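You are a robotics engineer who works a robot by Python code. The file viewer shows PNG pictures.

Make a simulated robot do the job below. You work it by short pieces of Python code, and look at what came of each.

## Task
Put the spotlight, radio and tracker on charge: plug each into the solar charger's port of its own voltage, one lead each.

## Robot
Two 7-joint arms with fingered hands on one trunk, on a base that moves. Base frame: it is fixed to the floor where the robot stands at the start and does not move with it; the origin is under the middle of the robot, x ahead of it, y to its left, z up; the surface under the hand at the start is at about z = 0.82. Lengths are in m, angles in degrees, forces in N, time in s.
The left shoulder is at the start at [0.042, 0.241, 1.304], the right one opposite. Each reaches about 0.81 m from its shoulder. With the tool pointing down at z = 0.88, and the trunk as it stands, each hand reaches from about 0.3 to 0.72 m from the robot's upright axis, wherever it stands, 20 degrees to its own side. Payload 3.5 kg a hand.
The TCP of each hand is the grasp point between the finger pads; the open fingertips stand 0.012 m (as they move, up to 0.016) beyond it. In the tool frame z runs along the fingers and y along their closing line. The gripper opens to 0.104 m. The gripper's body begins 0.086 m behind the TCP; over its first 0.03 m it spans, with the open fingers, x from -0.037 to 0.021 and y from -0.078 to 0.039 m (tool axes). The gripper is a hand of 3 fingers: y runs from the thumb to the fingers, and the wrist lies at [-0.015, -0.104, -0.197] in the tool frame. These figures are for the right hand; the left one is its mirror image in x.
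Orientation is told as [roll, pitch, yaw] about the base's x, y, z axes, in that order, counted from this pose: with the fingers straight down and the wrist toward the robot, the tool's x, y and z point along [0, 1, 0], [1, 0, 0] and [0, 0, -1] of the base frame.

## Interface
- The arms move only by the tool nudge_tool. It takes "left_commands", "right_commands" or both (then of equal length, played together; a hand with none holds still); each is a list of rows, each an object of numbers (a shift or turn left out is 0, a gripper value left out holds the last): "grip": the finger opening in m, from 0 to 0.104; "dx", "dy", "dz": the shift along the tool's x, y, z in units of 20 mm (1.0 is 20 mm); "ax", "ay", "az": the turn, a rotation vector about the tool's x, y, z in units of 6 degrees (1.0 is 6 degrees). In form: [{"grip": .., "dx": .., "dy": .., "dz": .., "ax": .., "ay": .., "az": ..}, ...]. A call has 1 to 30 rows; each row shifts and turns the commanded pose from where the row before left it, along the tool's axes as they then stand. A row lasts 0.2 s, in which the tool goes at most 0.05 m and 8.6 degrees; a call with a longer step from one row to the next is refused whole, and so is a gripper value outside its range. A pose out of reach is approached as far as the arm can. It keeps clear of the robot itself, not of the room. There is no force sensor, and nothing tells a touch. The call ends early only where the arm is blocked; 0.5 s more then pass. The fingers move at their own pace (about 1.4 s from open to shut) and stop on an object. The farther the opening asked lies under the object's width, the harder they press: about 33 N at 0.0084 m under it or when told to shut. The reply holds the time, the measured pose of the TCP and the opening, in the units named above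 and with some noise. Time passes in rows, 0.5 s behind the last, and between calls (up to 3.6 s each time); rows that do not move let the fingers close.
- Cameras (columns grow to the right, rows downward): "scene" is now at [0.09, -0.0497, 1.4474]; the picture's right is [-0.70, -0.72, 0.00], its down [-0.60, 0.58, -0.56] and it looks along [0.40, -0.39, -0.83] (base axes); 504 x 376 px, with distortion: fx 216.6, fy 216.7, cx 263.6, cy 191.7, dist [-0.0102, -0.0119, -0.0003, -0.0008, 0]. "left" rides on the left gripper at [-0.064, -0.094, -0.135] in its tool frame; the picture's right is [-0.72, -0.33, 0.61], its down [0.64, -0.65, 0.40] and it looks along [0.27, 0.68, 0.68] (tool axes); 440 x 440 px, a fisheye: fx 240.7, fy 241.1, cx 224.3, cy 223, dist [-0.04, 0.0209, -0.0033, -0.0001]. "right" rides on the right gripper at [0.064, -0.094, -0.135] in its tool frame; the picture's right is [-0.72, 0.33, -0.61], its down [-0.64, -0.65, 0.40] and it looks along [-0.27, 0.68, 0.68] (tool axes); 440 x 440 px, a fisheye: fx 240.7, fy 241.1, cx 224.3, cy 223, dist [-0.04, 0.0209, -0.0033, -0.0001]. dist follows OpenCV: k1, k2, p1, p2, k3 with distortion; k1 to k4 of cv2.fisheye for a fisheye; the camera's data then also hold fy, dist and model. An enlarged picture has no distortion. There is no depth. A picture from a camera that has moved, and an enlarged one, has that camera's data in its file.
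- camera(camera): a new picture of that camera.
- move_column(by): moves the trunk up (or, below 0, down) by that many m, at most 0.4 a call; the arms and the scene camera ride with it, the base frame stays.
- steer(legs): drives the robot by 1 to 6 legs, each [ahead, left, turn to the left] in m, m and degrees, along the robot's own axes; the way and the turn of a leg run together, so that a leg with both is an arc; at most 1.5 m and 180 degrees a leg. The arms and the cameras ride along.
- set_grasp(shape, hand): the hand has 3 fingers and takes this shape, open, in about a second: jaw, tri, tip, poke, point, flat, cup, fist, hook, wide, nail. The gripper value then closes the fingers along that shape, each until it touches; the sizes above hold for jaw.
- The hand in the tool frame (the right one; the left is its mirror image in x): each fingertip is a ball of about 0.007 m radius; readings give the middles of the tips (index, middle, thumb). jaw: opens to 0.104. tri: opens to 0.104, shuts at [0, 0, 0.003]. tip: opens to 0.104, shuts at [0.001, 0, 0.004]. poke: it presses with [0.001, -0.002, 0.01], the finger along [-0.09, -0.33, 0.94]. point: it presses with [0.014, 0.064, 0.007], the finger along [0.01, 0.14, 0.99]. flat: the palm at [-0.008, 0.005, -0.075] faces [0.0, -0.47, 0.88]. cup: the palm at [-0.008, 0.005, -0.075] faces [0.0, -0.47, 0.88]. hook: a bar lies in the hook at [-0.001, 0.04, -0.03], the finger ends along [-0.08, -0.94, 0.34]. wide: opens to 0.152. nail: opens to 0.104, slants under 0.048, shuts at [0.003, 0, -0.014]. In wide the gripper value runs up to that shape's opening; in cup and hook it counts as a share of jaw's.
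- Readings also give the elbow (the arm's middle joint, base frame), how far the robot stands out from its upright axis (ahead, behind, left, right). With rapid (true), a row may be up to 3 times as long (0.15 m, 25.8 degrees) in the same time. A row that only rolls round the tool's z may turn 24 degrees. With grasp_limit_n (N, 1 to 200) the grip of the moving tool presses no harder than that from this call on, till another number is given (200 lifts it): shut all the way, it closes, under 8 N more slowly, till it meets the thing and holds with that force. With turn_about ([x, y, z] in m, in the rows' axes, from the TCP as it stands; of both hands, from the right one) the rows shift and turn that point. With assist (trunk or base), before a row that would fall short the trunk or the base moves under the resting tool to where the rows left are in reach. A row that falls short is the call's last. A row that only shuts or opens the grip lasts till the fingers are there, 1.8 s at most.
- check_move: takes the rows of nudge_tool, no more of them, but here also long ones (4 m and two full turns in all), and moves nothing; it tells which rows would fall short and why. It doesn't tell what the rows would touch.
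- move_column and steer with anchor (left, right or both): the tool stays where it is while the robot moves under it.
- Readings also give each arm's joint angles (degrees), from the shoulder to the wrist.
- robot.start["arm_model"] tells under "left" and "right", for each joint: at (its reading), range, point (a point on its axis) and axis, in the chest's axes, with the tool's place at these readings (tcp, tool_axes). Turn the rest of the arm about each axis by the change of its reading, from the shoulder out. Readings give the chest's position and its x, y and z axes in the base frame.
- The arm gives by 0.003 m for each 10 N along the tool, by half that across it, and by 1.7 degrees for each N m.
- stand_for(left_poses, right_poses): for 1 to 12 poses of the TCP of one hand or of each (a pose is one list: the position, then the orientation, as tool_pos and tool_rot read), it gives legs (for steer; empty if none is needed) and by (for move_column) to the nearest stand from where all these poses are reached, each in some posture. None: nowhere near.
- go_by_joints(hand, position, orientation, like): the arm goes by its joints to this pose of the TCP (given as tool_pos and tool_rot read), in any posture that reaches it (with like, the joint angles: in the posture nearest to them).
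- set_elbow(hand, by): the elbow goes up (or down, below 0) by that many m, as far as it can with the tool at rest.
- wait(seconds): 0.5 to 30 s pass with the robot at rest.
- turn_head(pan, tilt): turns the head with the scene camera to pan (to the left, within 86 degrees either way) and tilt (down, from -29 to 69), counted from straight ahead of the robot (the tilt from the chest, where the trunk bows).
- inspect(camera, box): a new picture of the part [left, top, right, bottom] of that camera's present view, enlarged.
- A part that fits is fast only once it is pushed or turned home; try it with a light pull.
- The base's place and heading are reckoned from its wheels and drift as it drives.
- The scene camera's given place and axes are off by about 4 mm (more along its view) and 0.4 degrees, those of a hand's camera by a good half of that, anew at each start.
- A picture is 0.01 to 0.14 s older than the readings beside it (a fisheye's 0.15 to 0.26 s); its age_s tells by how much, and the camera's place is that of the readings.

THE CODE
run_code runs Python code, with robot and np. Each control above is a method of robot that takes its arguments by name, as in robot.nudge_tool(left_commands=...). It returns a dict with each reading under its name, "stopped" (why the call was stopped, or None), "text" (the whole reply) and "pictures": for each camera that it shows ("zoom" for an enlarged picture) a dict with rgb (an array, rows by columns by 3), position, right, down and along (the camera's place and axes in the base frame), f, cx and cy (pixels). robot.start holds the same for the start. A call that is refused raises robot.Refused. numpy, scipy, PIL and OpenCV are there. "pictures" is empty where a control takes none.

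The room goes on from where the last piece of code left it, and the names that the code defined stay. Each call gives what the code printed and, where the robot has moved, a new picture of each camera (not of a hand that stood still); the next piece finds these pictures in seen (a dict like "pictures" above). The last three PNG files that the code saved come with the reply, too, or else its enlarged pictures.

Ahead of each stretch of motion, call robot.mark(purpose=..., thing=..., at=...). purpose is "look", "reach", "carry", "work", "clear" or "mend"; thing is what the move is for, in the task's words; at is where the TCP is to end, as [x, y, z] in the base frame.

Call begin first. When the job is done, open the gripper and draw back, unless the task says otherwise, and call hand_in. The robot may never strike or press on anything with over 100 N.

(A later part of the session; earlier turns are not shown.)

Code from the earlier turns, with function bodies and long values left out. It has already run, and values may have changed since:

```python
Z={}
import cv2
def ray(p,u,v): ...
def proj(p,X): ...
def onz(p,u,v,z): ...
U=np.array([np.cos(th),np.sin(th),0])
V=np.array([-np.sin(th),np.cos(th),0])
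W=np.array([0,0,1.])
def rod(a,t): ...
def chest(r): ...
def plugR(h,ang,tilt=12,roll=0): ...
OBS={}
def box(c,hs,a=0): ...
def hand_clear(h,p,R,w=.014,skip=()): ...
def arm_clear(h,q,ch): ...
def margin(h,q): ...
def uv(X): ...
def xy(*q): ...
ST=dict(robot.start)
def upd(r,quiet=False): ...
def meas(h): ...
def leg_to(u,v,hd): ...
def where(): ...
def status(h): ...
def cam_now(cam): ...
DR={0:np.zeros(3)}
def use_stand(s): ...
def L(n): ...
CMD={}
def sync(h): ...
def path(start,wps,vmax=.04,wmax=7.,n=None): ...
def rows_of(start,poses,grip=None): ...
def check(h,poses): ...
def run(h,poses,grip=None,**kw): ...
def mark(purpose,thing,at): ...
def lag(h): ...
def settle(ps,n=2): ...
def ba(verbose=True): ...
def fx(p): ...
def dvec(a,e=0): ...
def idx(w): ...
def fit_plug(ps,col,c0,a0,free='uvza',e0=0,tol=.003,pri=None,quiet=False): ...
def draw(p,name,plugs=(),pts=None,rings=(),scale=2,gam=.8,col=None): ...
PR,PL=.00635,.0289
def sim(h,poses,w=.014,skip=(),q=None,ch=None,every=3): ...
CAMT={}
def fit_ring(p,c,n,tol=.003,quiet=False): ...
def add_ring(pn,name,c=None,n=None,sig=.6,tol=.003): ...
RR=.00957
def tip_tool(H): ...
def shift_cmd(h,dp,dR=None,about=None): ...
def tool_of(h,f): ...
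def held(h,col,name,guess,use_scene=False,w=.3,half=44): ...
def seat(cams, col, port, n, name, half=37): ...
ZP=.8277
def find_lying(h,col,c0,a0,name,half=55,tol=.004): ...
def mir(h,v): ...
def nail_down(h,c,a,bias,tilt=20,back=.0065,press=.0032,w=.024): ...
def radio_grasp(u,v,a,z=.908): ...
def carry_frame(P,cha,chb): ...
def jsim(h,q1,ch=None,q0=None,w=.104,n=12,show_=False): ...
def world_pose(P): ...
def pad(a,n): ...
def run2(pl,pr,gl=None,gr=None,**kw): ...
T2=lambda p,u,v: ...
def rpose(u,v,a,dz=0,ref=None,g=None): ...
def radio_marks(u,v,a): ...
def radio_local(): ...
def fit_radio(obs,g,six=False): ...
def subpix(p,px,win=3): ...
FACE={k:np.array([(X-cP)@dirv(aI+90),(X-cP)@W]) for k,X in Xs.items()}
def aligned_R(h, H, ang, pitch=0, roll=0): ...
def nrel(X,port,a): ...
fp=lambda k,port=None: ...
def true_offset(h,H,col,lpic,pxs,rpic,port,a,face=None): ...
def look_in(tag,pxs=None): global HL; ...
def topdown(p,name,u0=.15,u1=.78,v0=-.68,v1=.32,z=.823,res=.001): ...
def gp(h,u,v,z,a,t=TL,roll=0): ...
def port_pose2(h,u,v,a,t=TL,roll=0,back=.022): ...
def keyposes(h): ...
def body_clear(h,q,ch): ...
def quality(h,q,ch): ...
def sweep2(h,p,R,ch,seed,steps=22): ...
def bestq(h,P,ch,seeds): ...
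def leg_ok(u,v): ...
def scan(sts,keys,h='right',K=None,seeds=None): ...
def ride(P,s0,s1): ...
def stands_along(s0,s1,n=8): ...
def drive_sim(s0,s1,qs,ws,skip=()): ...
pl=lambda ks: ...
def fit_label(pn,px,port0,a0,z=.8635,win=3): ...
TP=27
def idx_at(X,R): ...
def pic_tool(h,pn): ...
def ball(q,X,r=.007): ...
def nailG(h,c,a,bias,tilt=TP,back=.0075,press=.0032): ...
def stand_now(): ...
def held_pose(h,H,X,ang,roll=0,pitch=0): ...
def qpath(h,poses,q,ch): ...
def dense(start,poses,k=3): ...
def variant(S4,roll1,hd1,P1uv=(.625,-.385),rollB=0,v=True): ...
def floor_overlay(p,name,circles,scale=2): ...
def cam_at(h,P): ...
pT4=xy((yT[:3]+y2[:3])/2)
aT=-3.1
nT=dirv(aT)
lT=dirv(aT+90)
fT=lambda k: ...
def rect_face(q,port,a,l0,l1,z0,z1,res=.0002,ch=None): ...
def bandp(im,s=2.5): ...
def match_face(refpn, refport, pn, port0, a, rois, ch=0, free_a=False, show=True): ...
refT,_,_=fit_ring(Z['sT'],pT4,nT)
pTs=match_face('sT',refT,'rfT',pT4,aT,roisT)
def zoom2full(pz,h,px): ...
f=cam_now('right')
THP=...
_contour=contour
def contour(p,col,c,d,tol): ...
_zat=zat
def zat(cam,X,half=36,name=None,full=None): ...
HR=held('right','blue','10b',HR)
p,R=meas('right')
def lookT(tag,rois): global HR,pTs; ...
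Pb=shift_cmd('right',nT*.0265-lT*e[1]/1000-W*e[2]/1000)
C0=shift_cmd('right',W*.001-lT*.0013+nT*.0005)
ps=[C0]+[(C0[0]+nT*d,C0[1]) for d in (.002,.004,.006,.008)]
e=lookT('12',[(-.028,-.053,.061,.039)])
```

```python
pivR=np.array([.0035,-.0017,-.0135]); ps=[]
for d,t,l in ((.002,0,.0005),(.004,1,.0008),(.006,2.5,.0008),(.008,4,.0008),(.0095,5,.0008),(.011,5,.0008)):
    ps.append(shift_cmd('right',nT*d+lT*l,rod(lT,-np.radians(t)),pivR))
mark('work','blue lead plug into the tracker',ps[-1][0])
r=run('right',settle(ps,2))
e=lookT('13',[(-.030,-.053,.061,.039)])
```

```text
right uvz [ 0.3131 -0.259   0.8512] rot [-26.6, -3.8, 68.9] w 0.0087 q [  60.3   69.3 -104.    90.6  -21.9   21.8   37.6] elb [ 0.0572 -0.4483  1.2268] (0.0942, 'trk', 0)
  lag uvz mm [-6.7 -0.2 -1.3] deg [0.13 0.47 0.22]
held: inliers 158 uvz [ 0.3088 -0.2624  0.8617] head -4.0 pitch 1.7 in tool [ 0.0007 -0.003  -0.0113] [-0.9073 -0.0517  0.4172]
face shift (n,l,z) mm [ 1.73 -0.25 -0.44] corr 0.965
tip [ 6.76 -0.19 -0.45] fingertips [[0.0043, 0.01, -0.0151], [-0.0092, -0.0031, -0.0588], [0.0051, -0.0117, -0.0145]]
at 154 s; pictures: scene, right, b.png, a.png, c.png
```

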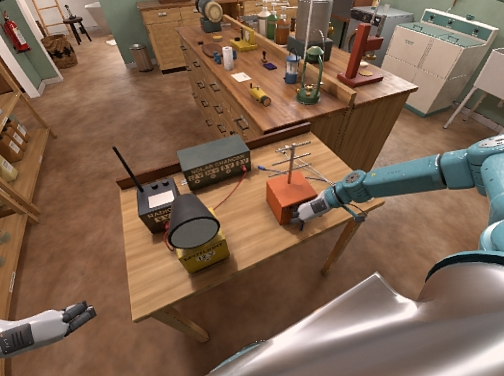

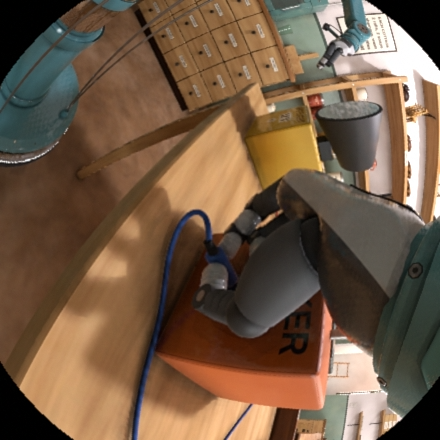

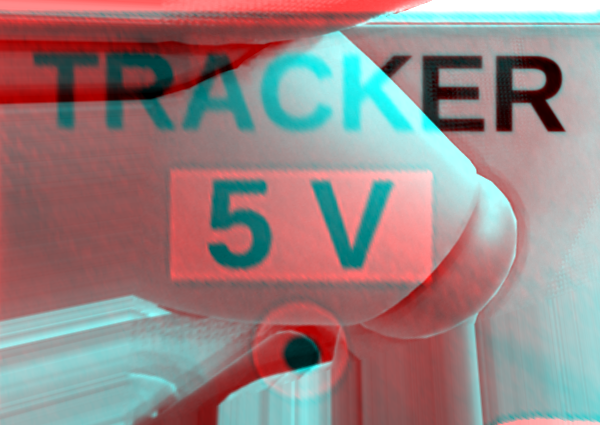

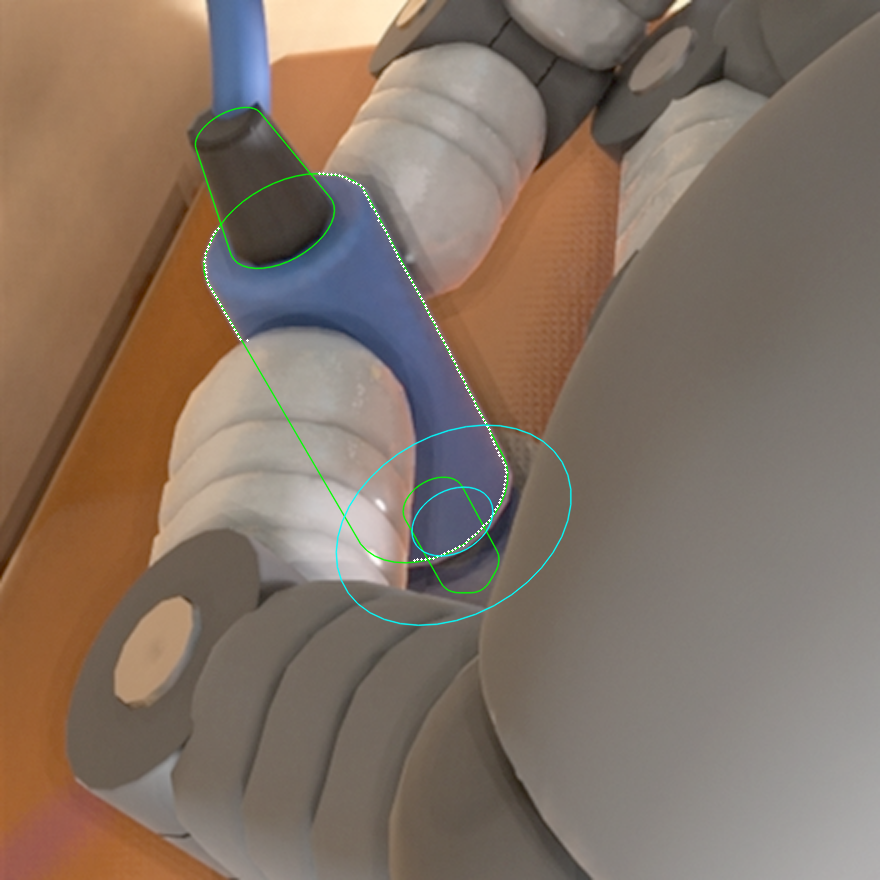

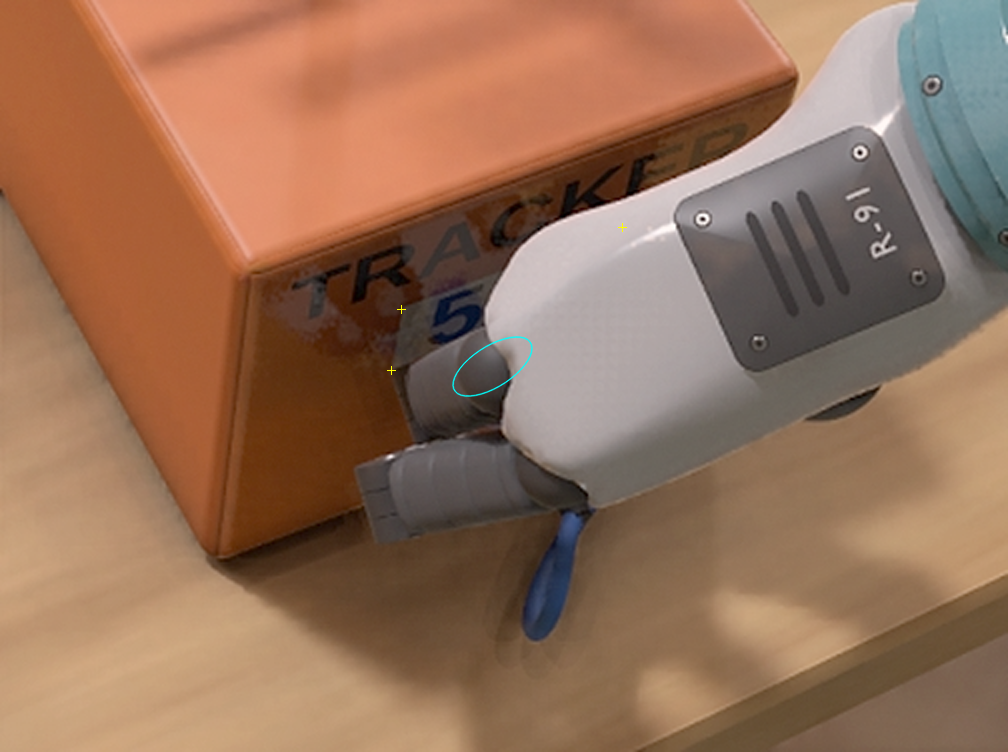

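```python
pivR=np.array([.0047,-.0017,-.014]); ps=[]
for d,t,z in ((.0012,1.5,.0005),(.0024,3,.0008),(.0035,3,.0008),(.0045,3,.0008)):
    ps.append(shift_cmd('right',nT*d+W*z,rod(lT,-np.radians(t)),pivR))
mark('work','blue lead plug into the tracker',ps[-1][0])
r=run('right',settle(ps,2))
e=lookT('14',[(-.030,-.053,.061,.039)])
```

```text
right uvz [ 0.317  -0.2588  0.8529] rot [-29.7, -3.5, 69.1] w 0.0087 q [  56.6   69.9 -100.2   91.4  -19.6   19.9   32.3] elb [ 0.0517 -0.4504  1.223 ] (0.0965, 'trk', 0)
  lag uvz mm [-7.7  0.2 -0.9] deg [-0.06  0.37  0.22]
held: inliers 149 uvz [ 0.31   -0.2623  0.8624] head -4.2 pitch -0.6 in tool [ 0.0008 -0.0031 -0.0113] [-0.864  -0.0598  0.5   ]
face shift (n,l,z) mm [-1.25  0.24 -0.04] corr 0.954
tip [ 9.25 -0.36 -0.6 ] fingertips [[0.002, 0.0102, -0.0148], [-0.0092, -0.0031, -0.0588], [0.0051, -0.0117, -0.0145]]
at 155 s; pictures: scene, right, b.png, a.png, c.png
```

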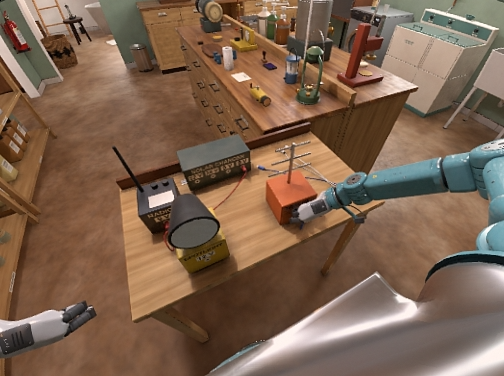

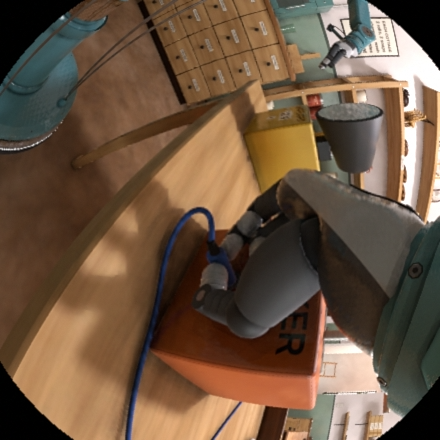

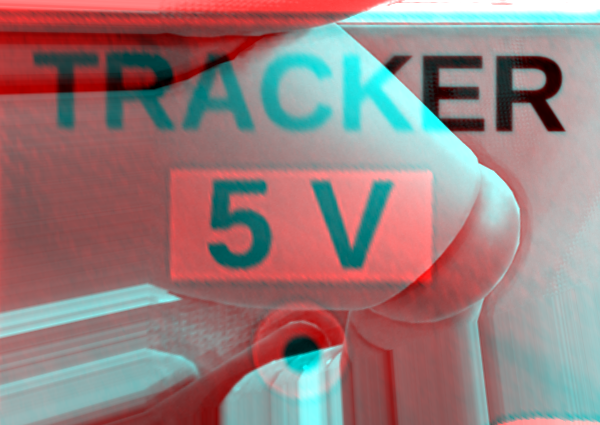

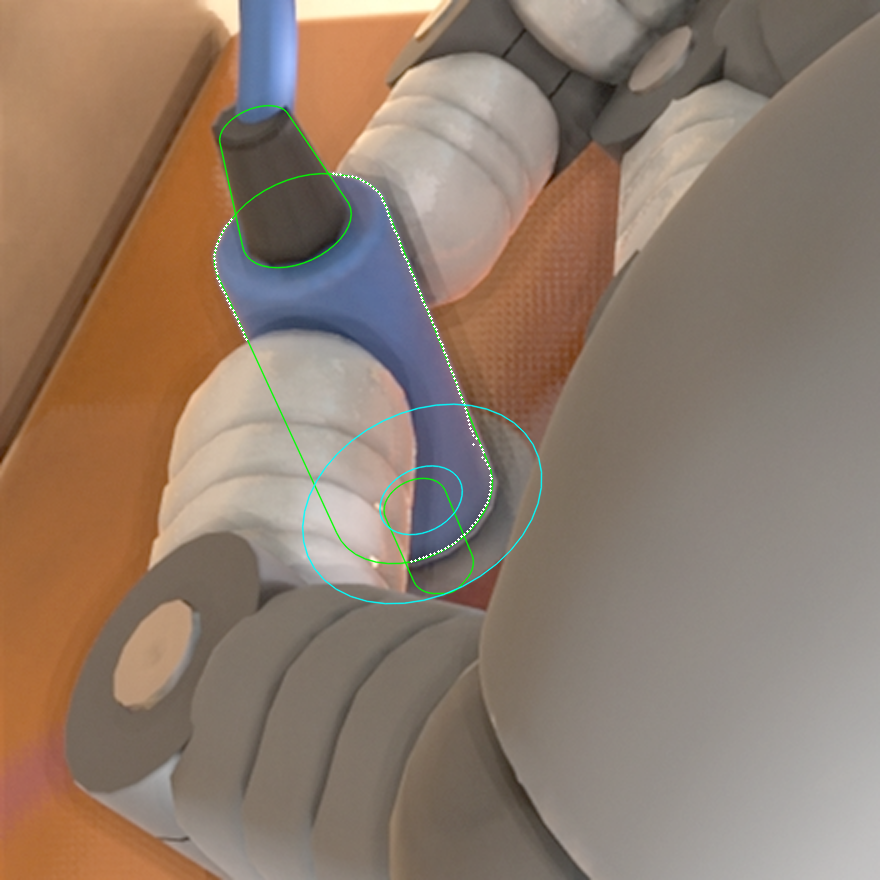

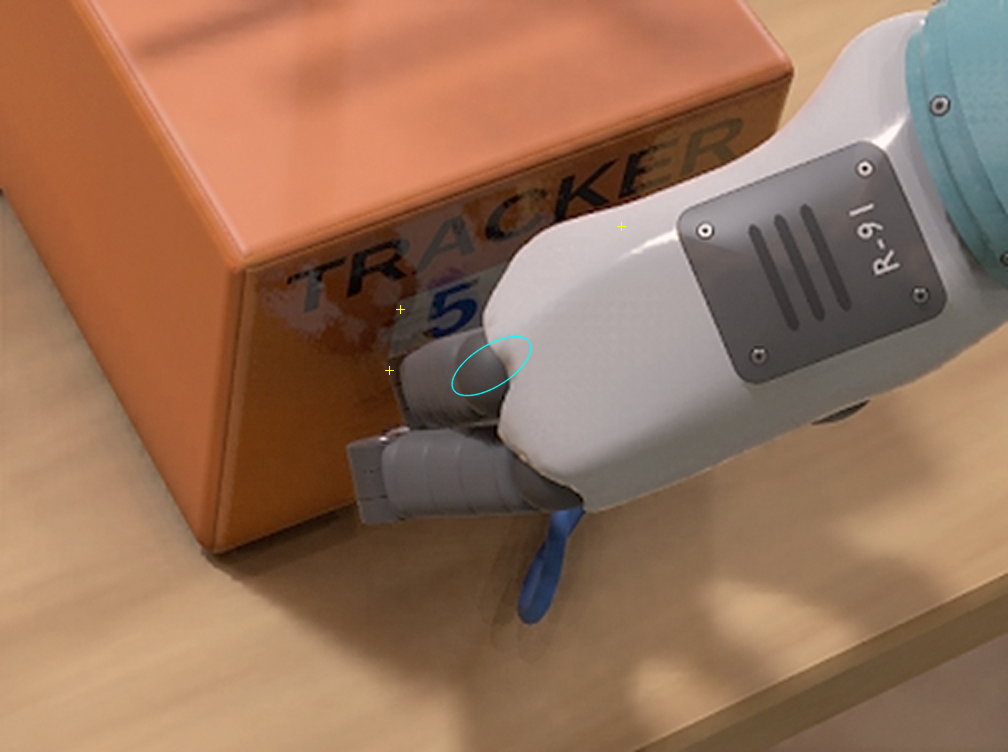

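```python
ps=[shift_cmd('right',-nT*d) for d in (.003,.006,.009,.0115)]
mark('work','blue lead plug in the tracker, light pull',ps[-1][0])
r=run('right',settle(ps,2))
e=lookT('15',[(-.030,-.053,.061,.039)])
Z['rz']=zat('right',pTs,20,'rz'); draw(fx(Z['rz']),'b',gam=.55)
```

```text
right uvz [ 0.3158 -0.2599  0.8539] rot [-30.1, -3.5, 68.8] w 0.0075 q [ 55.5  70.6 -99.3  92.4 -19.   19.1  31.2] elb [ 0.0437 -0.4522  1.2252] (0.0994, 'trk', 0)
  lag uvz mm [ 2.6 -1.5  0.1] deg [-0.07 -0.03 -0.11]
held: inliers 130 uvz [ 0.3126 -0.2633  0.863 ] head -2.5 pitch -1.1 in tool [-0.0008 -0.0027 -0.0102] [-0.8553 -0.0237  0.5176]
face shift (n,l,z) mm [3.36 0.06 0.33] corr 0.946
tip [ 8.56 -0.62 -0.54] fingertips [[0.0036, 0.0094, -0.0138], [-0.0092, -0.0031, -0.0588], [0.0028, -0.0119, -0.0146]]
at 157 s; pictures: scene, a.png, c.png, b.png
```

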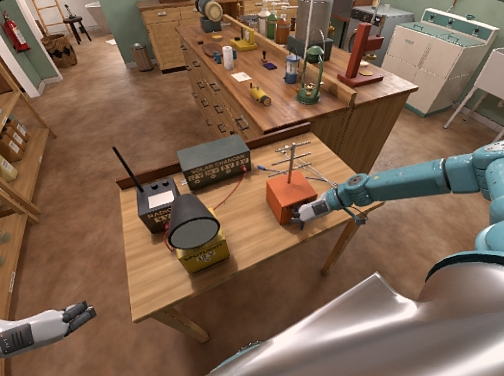

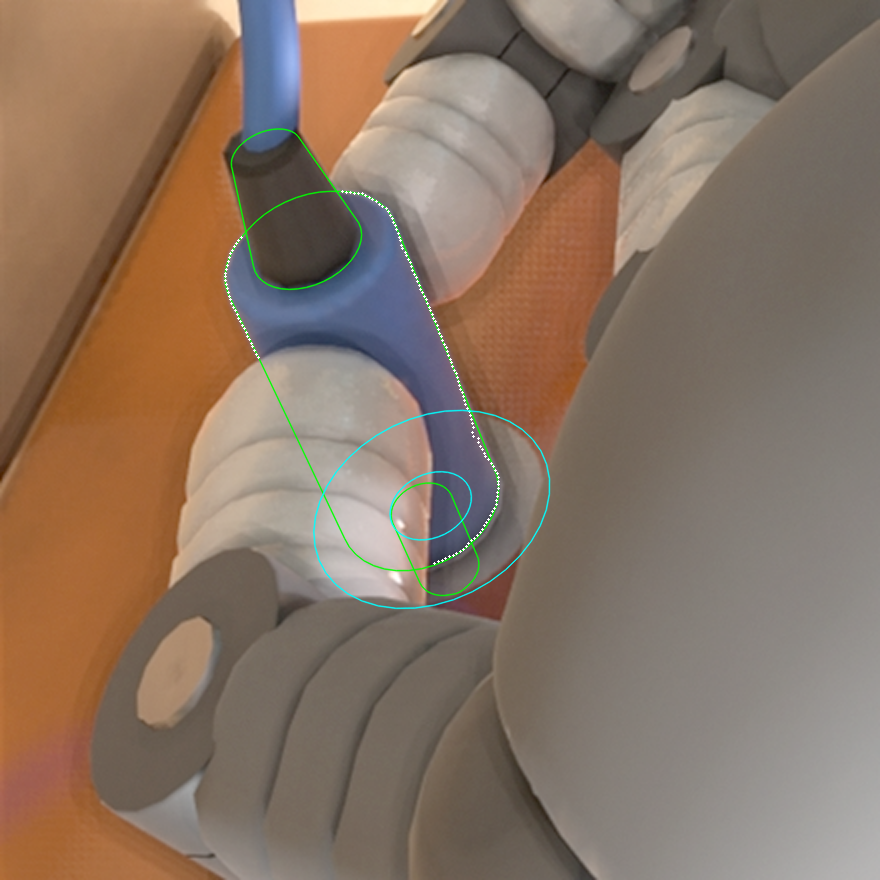

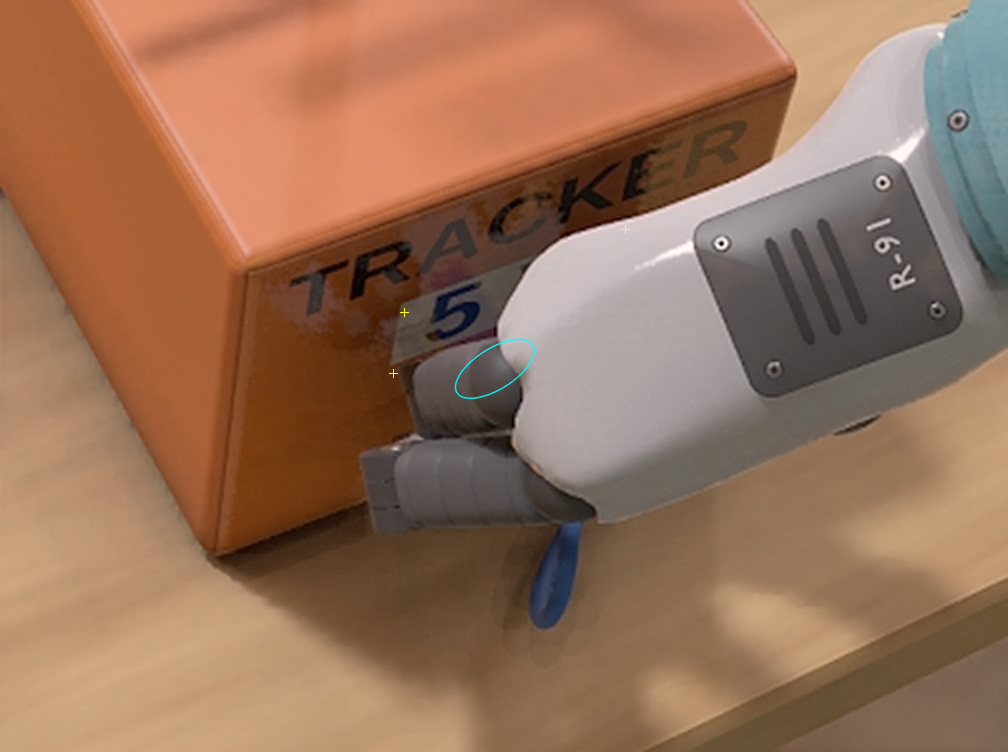

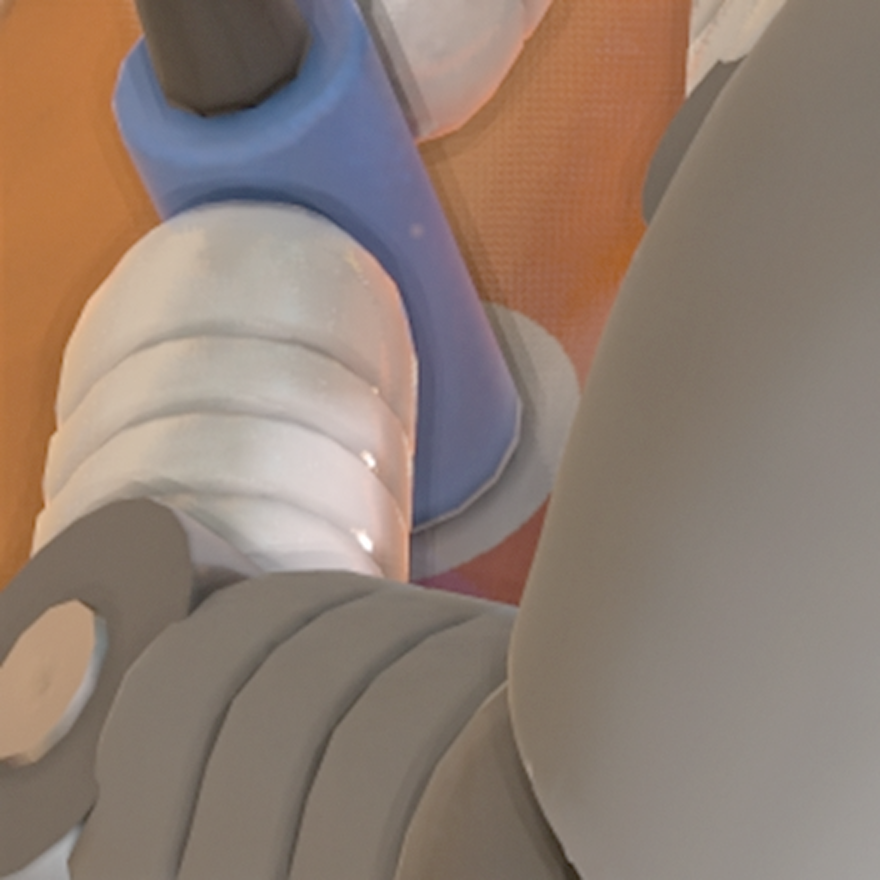

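```python
S4=stand_now(); S3=(.07,-.21,38)
N0=shift_cmd('right',nT*.0025)
P1=(xy(.625,-.39,.915),plugR('right',42,TP,2)); P2=ride(P1,S3,S4); print(uv(P2[0]))
ps1=path(N0,[(N0[0]+W*.03-nT*.008,N0[1]),(N0[0]+W*.055-nT*.04-lT*.04,N0[1]),P2],vmax=.035)
ps1=[(N0[0]+W*.007-nT*.001,N0[1]),(N0[0]+W*.02-nT*.005,N0[1])]+[p_ for p_ in ps1 if p_[0][2]>N0[0][2]+.028]
OBS['trk']=box((.385,-.2655,.877),(.061,.064,.055),-3.1)
q1=sim('right',[N0]+ps1,.026,every=2); check('right',[N0]+ps1)
drive_sim(S4,S3,dict(right=q1,left=np.array(ST['left_joint angles'])),dict(right=.026,left=.026))
```

```text
[ 0.2316 -0.4152  0.915 ]
0 [ 0.316 -0.259  0.854] [ 55.  70. -99.  92. -19.  19.  31.] e 0.0 elb [ 0.05 -0.45  1.22] (0.0068, 'trk', 6) (0.0994, 'trk', 0)
2 [ 0.311 -0.258  0.874] [  60.   74. -103.   97.  -22.   18.   36.] e 0.0 elb [ 0.04 -0.46  1.24] (0.0118, 'trk', 6) (0.1164, 'trk', 0)
4 [ 0.281 -0.285  0.906] [  64.   83. -105.  104.  -25.   21.   37.] e 0.0 elb [ 0.   -0.47  1.27] (0.0417, 'trk', 5) (0.1662, 'trk', 0)
6 [ 0.251 -0.342  0.913] [  62.   89. -104.   99.  -22.   33.   30.] e 0.0 elb [-0.03 -0.48  1.28] (0.0698, 'trk', 5) (0.2082, 'yagi', 0)
8 [ 0.233 -0.404  0.915] [  62.   91. -104.   87.  -21.   47.   25.] e 0.0 elb [-0.03 -0.48  1.29] (0.0966, 'trk', 6) (0.2459, 'table', 0)
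9 [ 0.232 -0.415  0.915] [  62.   90. -104.   85.  -20.   50.   24.] e 0.0 elb [-0.03 -0.48  1.29] (0.1021, 'table', 8) (0.2465, 'table', 0)
rows 10 worst hand (0.0068, 'trk', 6, 0) arm (0.0994, 'trk', 0, 0) err 0.0 margin 40
check: every row is in reach
[-0.1    0.065  0.63 ] legs 0.402 r [ 0.23 -0.41  0.91] (0.1028, 'table', 8) (0.2475, 'table', 0) l [0.26 0.33 0.98] (0.168, 'table', 0) (0.3385, 'table', 0)
[-0.087  0.02   5.968] legs 0.411 r [ 0.28 -0.43  0.91] (0.0742, 'trk', 6) (0.2237, 'yagi', 0) l [0.25 0.31 0.98] (0.1662, 'lamp', 2) (0.3335, 'lamp', 0)
[-0.071 -0.024 11.307] legs 0.420 r [ 0.34 -0.43  0.91] (0.0602, 'trk', 2) (0.1984, 'yagi', 0) l [0.23 0.3  0.98] (0.1565, 'lamp', 2) (0.3243, 'lamp', 0)
[-0.05  -0.066 16.646] legs 0.430 r [ 0.4  -0.44  0.91] (0.0525, 'yagi', 6) (0.1855, 'yagi', 0) l [0.22 0.28 0.98] (0.1467, 'lamp', 2) (0.3149, 'lamp', 0)
[-0.025 -0.106 21.984] legs 0.441 r [ 0.46 -0.43  0.91] (0.0441, 'yagi', 2) (0.184, 'yagi', 1) l [0.21 0.27 0.98] (0.1371, 'lamp', 2) (0.3054, 'lamp', 0)
[ 0.003 -0.144 27.323] legs 0.453 r [ 0.51 -0.42  0.91] (0.0574, 'trk', 2) (0.1914, 'yagi', 2) l [0.21 0.25 0.98] (0.1277, 'lamp', 2) (0.2959, 'lamp', 0)
[ 0.035 -0.178 32.661] legs 0.444 r [ 0.57 -0.41  0.91] (0.0829, 'trk', 2) (0.2073, 'yagi', 19) l [0.2  0.23 0.98] (0.1186, 'lamp', 2) (0.2865, 'lamp', 0)
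[ 0.07 -0.21 38.  ] legs 0.399 r [ 0.62 -0.39  0.91] (0.099, 'table', 8) (0.187, 'yagi', 20) l [0.2  0.22 0.98] (0.11, 'lamp', 2) (0.277, 'lamp', 0)
at 157 s; pictures: scene
```

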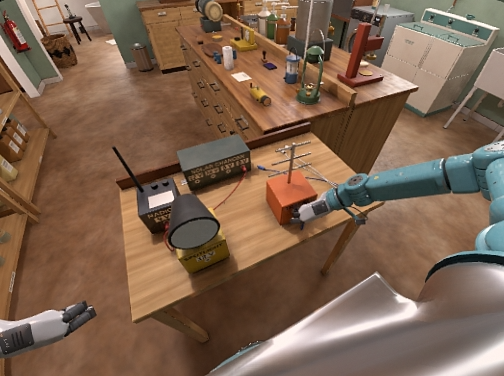

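```python
def release(h,N0,ps1,w=.026):
    rows=rows_of(CMD[h],[N0,N0,N0]+ps1)
    for i,row in enumerate(rows):
        if i>=1: row['grip']=w
    r=upd(robot.nudge_tool(**{h+'_commands':rows}))
    if r['stopped']: sync(h)
    else: CMD[h]=ps1[-1]
    status(h); lag(h); return r
mark('clear','blue lead plug in the tracker',P2[0])
r=release('right',N0,ps1)
Z['sTin']=zat('scene',pT4-nT*.01,22,'sTin'); y3=fit_label('sTin',{k:tuple((proj(fx(Z['sTin']),refT+nT*.0012+lT*FACE[k][0]+W*FACE[k][1])+.5)*2-.5) for k in('lTL','lBL','lTR','lBR')},uv(refT),aT,z=uv(refT)[2],win=4)
pT5=xy(y3[:3]); pri=lambda c,d:np.r_[((c+d*(PL/2+.003)-pT5)-nT*((c+d*(PL/2+.003)-pT5)@nT))*1000]
c,a,e=fit_plug([fx(Z['sTin'])],'blue',pT5-nT*PL/2,aT,'uvzae',tol=.002,pri=pri); print('gap mm',(pT5-(c+dvec(a,e)*PL/2))@nT*1000)
draw(fx(Z['sTin']),'a',gam=.7)
Z['s4c2']=zat('scene',xy(.45,-.38,.84),52,'s4c2'); draw(fx(Z['s4c2']),'b')
```

```text
right uvz [ 0.23   -0.4152  0.9167] rot [-27.3, -2.0, 74.5] w 0.026 q [  60.3   90.8 -101.4   85.2  -20.4   49.7   23.6] elb [-0.0323 -0.4802  1.2876] (0.2485, 'table', 0)
  lag uvz mm [-1.6 -0.   1.7] deg [ 0.02 -0.3  -0.01]
sTin port [ 0.3252 -0.2634  0.8624 -3.384 ] res [-0.6  0.8 -0.3 -0.3 -0.2  0.2  1.1 -0.8 -0.4]
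plug {'u': 0.3105, 'v': -0.2621, 'z': 0.8632, 'a': -3.8733, 'e': -3.1048, 'r': 0.0063, 'l': 0.0289} n [183] mad mm 0.08
gap mm 0.31832149399616916
at 160 s; pictures: scene, right, a.png, b.png
```

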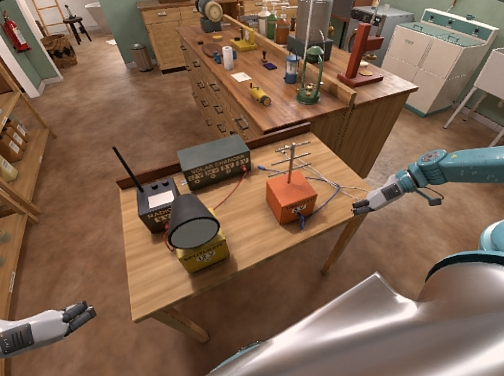

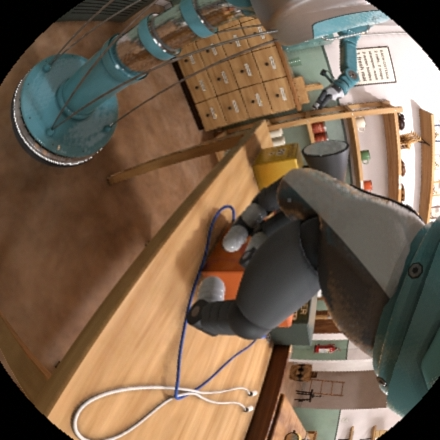

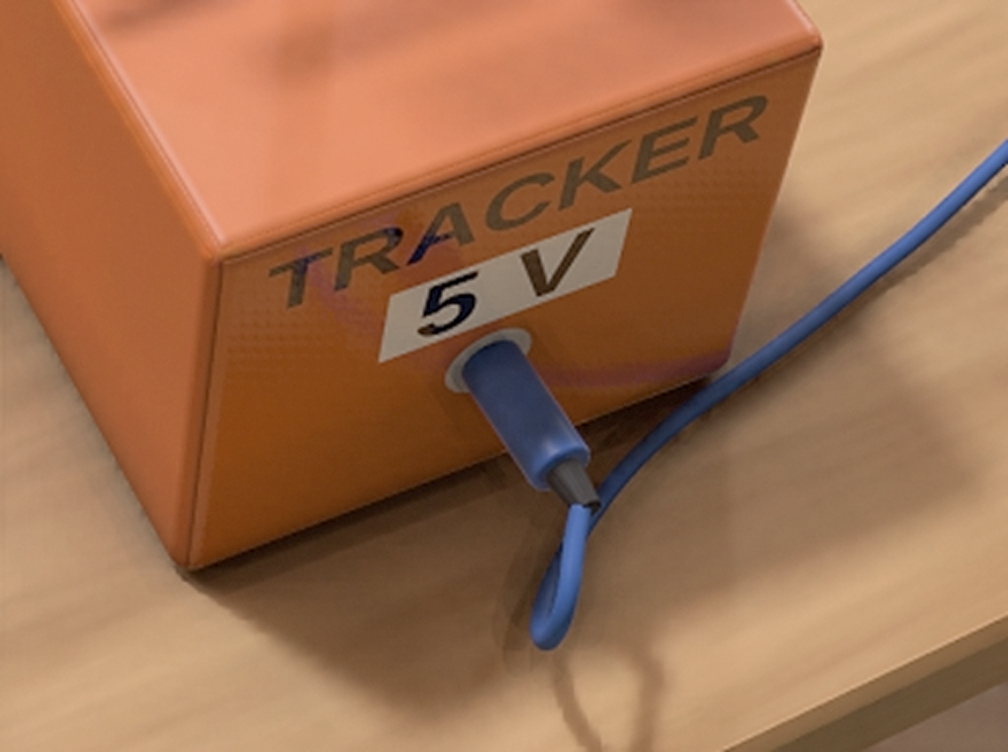

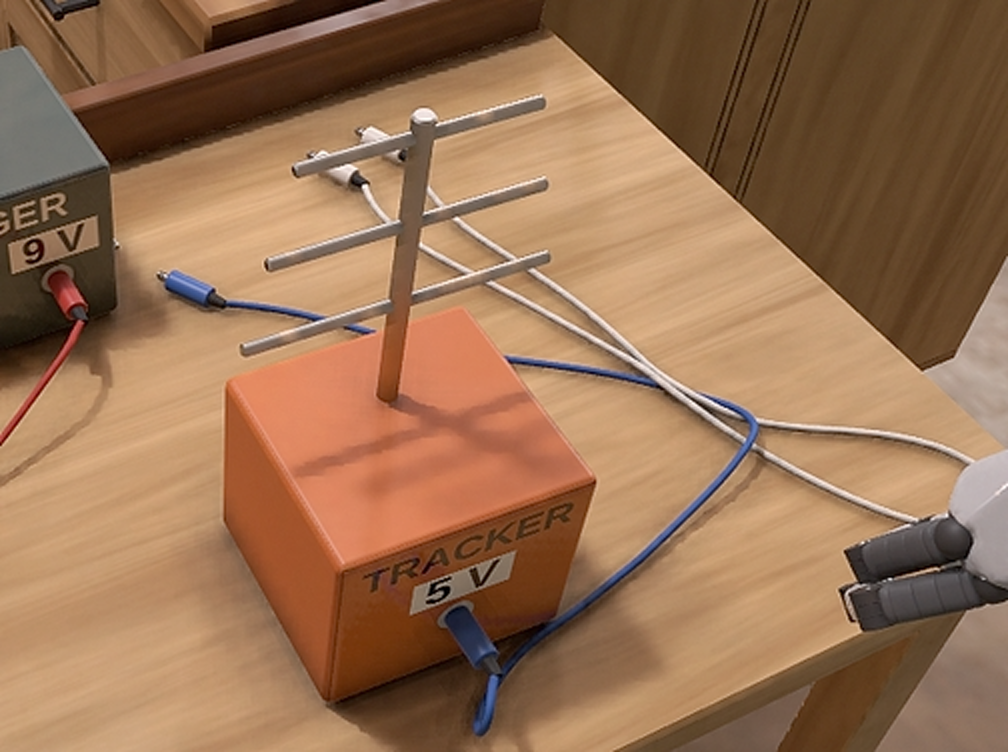

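```python
lg=leg_to(*S3); print(lg)
mark('reach','other plug of the blue lead',P1[0])
r=upd(robot.steer(legs=[lg])); STAND=5; DR[5]=DR[4].copy(); use_stand(5); where()
r=upd(robot.turn_head(pan=-42,tilt=52)); sync('left'); sync('right'); status('right')
Z['s5p']=zat('scene',xy(.617,-.09,.875),36,'s5p')
for k in ('p12','p24','p5'): add_ring('s5p',k,tol=.008)
Z['l5S']=zat('left',xy(L('pS'))+W*.015,45,'l5S'); c,r_,px=fit_ring(Z['l5S'],xy(L('pS')),U,.008)
draw(fx(Z['s5p']),'a',rings=[(xy(L(k)),U,RR) for k in ('p12','p24','p5')],gam=.7); draw(fx(Z['l5S']),'b',rings=[(c,U,r_)])
Z['s5m']=zat('scene',xy(.55,-.35,.9),50,'s5m'); draw(fx(Z['s5m']),'c',pts=np.array([xy(L('mast'))]))
```

```text
[0.07100502323073177, -0.32125464947442706, 37.37019633765985]
base [ 0.075  -0.2209] 38.4 chest z 1.3074
right uvz [ 0.6293 -0.3978  0.9153] rot [-27.1, -2.1, 112.2] w 0.026 q [  60.2   90.7 -101.4   85.1  -20.4   49.8   23.7] elb [ 0.4636 -0.608   1.2896] (0.1873, 'yagi', 20)
ring [ 0.6183 -0.0046  0.8651] r 9.47 mad 0.095 90
ring [ 0.6175 -0.0665  0.8656] r 9.53 mad 0.09 90
ring [ 0.6172 -0.1281  0.8656] r 9.54 mad 0.057 90
ring [0.3052 0.0557 0.8648] r 9.55 mad 0.05 90
at 164 s; pictures: scene, right, left, a.png, b.png, c.png
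```

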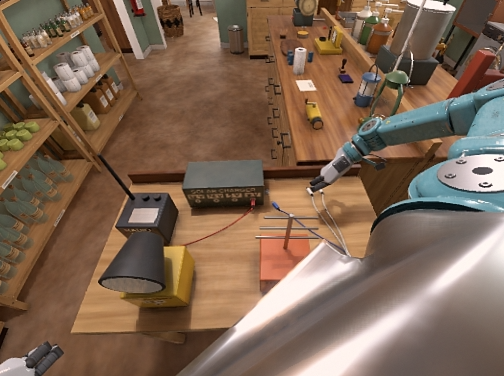

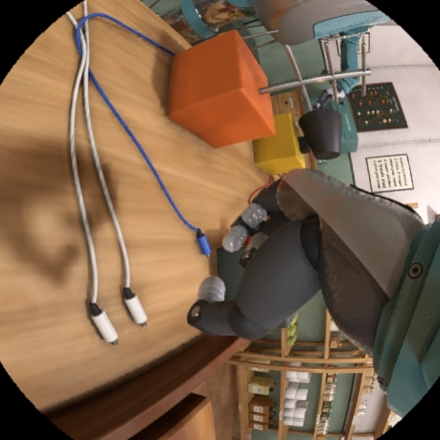

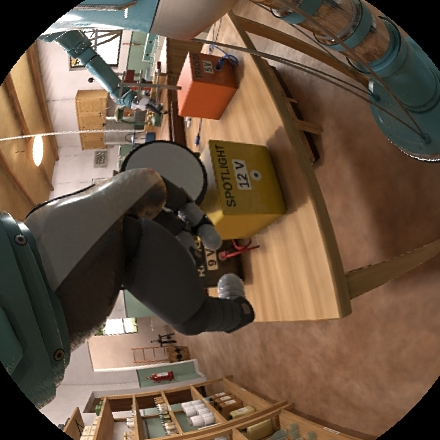

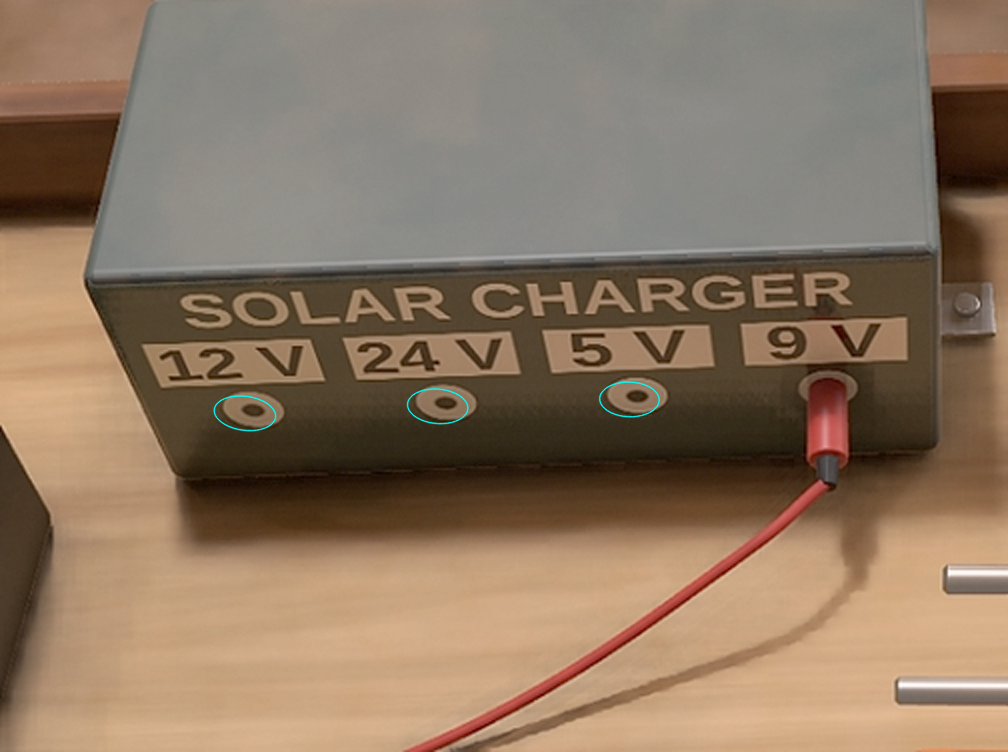

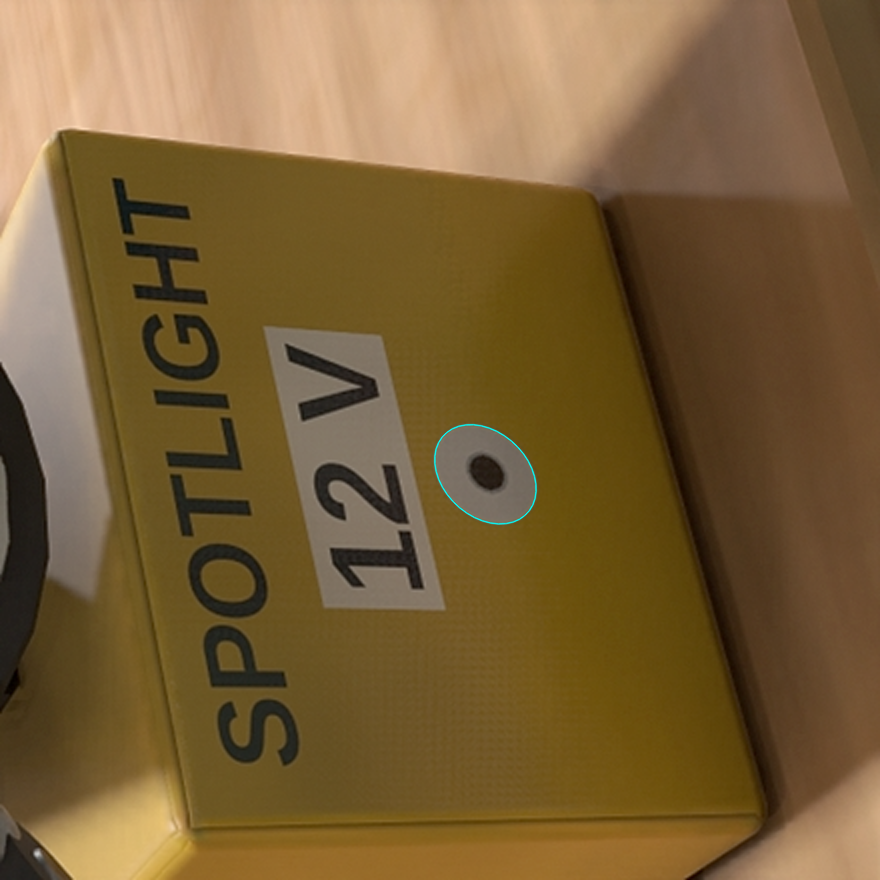

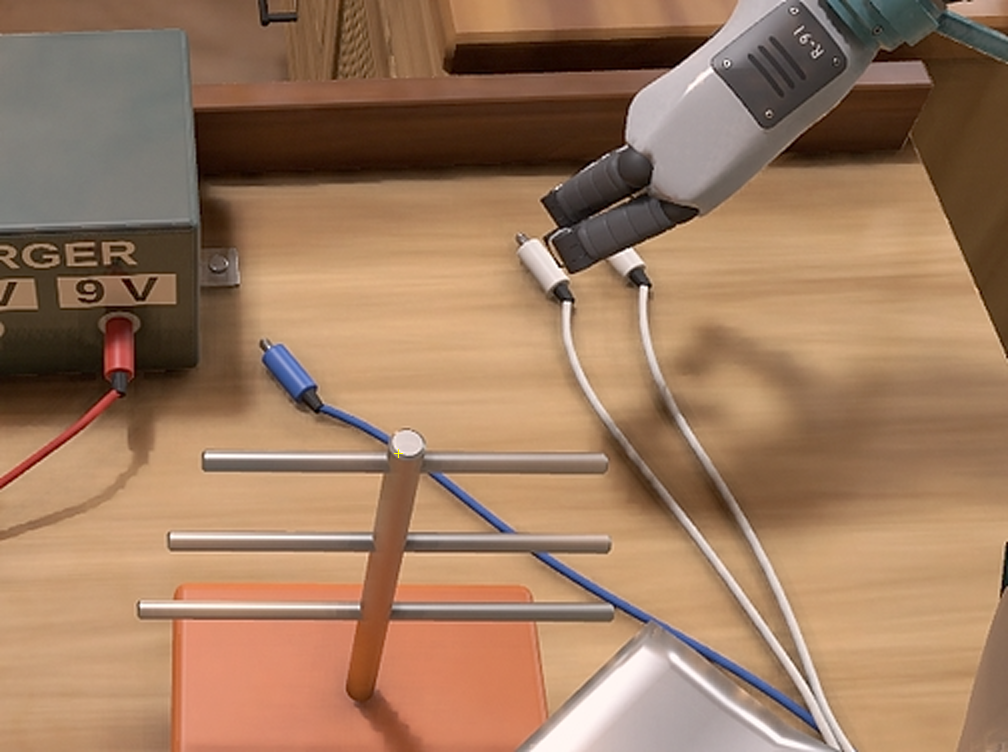

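```python
add_ring('l5S','pS',tol=.008); ba(); where(); sync('right'); S3=stand_now()
q=fx(Z['s5m']); c0=onz(q,*((np.array([289,371])+.5)/2-.5),ZP); tl=onz(q,*((np.array([316,407])+.5)/2-.5),ZP); a0=np.degrees(np.arctan2((c0-tl)@V,(c0-tl)@U)); print(uv(c0),a0)
Z['s5b']=zat('scene',c0,31,'s5b'); Z['r5b']=zat('right',c0,37,'r5b')
cb1,ab1,_=fit_plug([fx(Z['s5b']),fx(Z['r5b'])],'blue',c0,a0,'uvza',tol=.003)
draw(fx(Z['r5b']),'a',[(cb1,dvec(ab1))],col='blue')
G=nailG('right',cb1*[1,1,0]+W*ZP,ab1,W*.0008); Hh=(G[0]+W*.024,G[1])
psH=path(CMD['right'],[(Hh[0]+W*.03-V*.035,plugR('right',(ab1+42)/2,TP)),Hh],vmax=.03)
qg=sim('right',psH+[G],.024,skip=('table',),every=2)
HRg=(np.array([-.0029,-.0022,-.0100]),np.array([-.927,-.03,.374]))
p5=xy(L('p5'))
for roll in (-6,-3,0,4,8,12,16,20):
    Pa=held_pose('right',HRg,p5-U*.003,0,roll); Pm=held_pose('right',HRg,xy(.565,-.21,.895),8,roll*.7)
    ps=path((G[0]+W*.024,G[1]),[Pm,held_pose('right',HRg,p5-U*.03+W*.008,0,roll),Pa],vmax=.03)
    Q=qpath('right',dense((G[0]+W*.024,G[1]),ps),qg,chest(ST))
    print(roll,Q[-1].round(0),'step',np.abs(np.diff(Q,axis=0)).max().round(0),'m',min(margin('right',q_).min() for q_ in Q).round(0),'q6min',np.abs(Q[:,5]).min().round(0),min(arm_clear('right',q_,chest(ST)) for q_ in Q),min(hand_clear('right',*p_,.007,('table','charger')) for p_ in ps))
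```

```text
ring [0.3052 0.0557 0.8648] r 9.55 mad 0.05 90
scene [-0.5 -1.9 -4. ] [ 0.24 -0.17 -0.42] sd [1.1 1.1 1.2]
left [-0.6 -0.7 -0.5] [0.02 0.02 0.07] sd [0.6 0.7 1.1]
right [-1.6  1.  -0.6] [-0.05  0.13 -0.13] sd [0.8 0.6 1.2]
{0: (array([0., 0.]), 0.0), 1: (array([-0.002 ,  0.0005]), 0.05), 2: (array([-0.002 ,  0.0003]), 0.01), 3: (array([0.0013, 0.0028]), 0.04), 4: (array([0.0007, 0.001 ]), -0.27), 5: (array([-0.0005,  0.004 ]), -0.25)}
worst [(3.2, 'kR', 'right', 0.0), (2.8, 'kR', 'left', 4.7), (2.6, 'kL', 'right', 0.0), (2.2, 'kL', 'left', 4.7), (1.9, 'r1', 'left', 4.7)]
base [ 0.0732 -0.2188] 38.6 chest z 1.3074
[ 0.6117 -0.266   0.8277] 27.27363964682443
plug {'u': 0.6091, 'v': -0.2668, 'z': 0.8277, 'a': 30.5045, 'e': 0.0, 'r': 0.0063, 'l': 0.0289} n [105, 148] mad mm 0.04
0 [ 0.625 -0.387  0.912] [  60.   90. -102.   86.  -20.   48.   24.] e 0.0 elb [ 0.46 -0.6   1.29] (0.1098, 'rail', 9) (0.1862, 'yagi', 20)
2 [ 0.614 -0.339  0.889] [  59.   86. -102.   92.  -22.   35.   29.] e 0.0 elb [ 0.47 -0.59  1.27] (0.0826, 'charger', 6) (0.1806, 'yagi', 20)
4 [ 0.61  -0.293  0.86 ] [  58.   79. -103.   93.  -21.   24.   33.] e 0.0 elb [ 0.49 -0.57  1.25] (0.0403, 'charger', 6) (0.1641, 'yagi', 4)
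6 [ 0.61  -0.266  0.836] [  55.   73. -102.   91.  -17.   17.   32.] e 0.0 elb [ 0.5  -0.55  1.23] (0.0202, 'charger', 6) (0.1455, 'yagi', 4)
7 [ 0.61  -0.266  0.812] [ 49.  70. -98.  86. -13.  18.  26.] e 0.0 elb [ 0.5  -0.54  1.21] (0.0202, 'charger', 6) (0.1337, 'table', 0)
rows 8 worst hand (0.0202, 'charger', 6, 6) arm (0.1337, 'table', 0, 7) err 0.0 margin 44
-6 [  79.   49. -122.  101.   19.  -30.   40.] step 8.0 m 6.0 q6min 0.0 (0.0485, 'yagi', 0) (0.0048, 'yagi', 17)
-3 [  77.   51. -121.  101.   13.  -28.   44.] step 7.0 m 10.0 q6min 1.0 (0.0495, 'yagi', 0) (0.0054, 'yagi', 17)
0 [  75.   52. -120.  101.    6.  -26.   50.] step 6.0 m 14.0 q6min 2.0 (0.0504, 'yagi', 0) (0.006, 'yagi', 17)
4 [  71.   54. -116.  101.   -4.  -24.   57.] step 4.0 m 21.0 q6min 0.0 (0.0516, 'yagi', 0) (0.0067, 'yagi', 17)
8 [  62.   57. -106.  101.   -9.  -21.   57.] step 3.0 m 26.0 q6min 1.0 (0.0528, 'yagi', 0) (0.0051, 'trk', 16)
12 [ 48.  59. -89. 100. -11. -17.  51.] step 3.0 m 27.0 q6min 0.0 (0.0539, 'yagi', 0) (-0.0022, 'trk', 16)
16 [ 33.  58. -71.  99.  -7. -12.  40.] step 5.0 m 28.0 q6min 0.0 (0.0502, 'yagi', 4) (-0.0095, 'trk', 16)
20 [ 21.  55. -57.  97.   1.  -7.  26.] step 7.0 m 30.0 q6min 0.0 (0.0442, 'yagi', 3) (-0.0154, 'trk', 16)
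at 164 s; pictures: a.png
```

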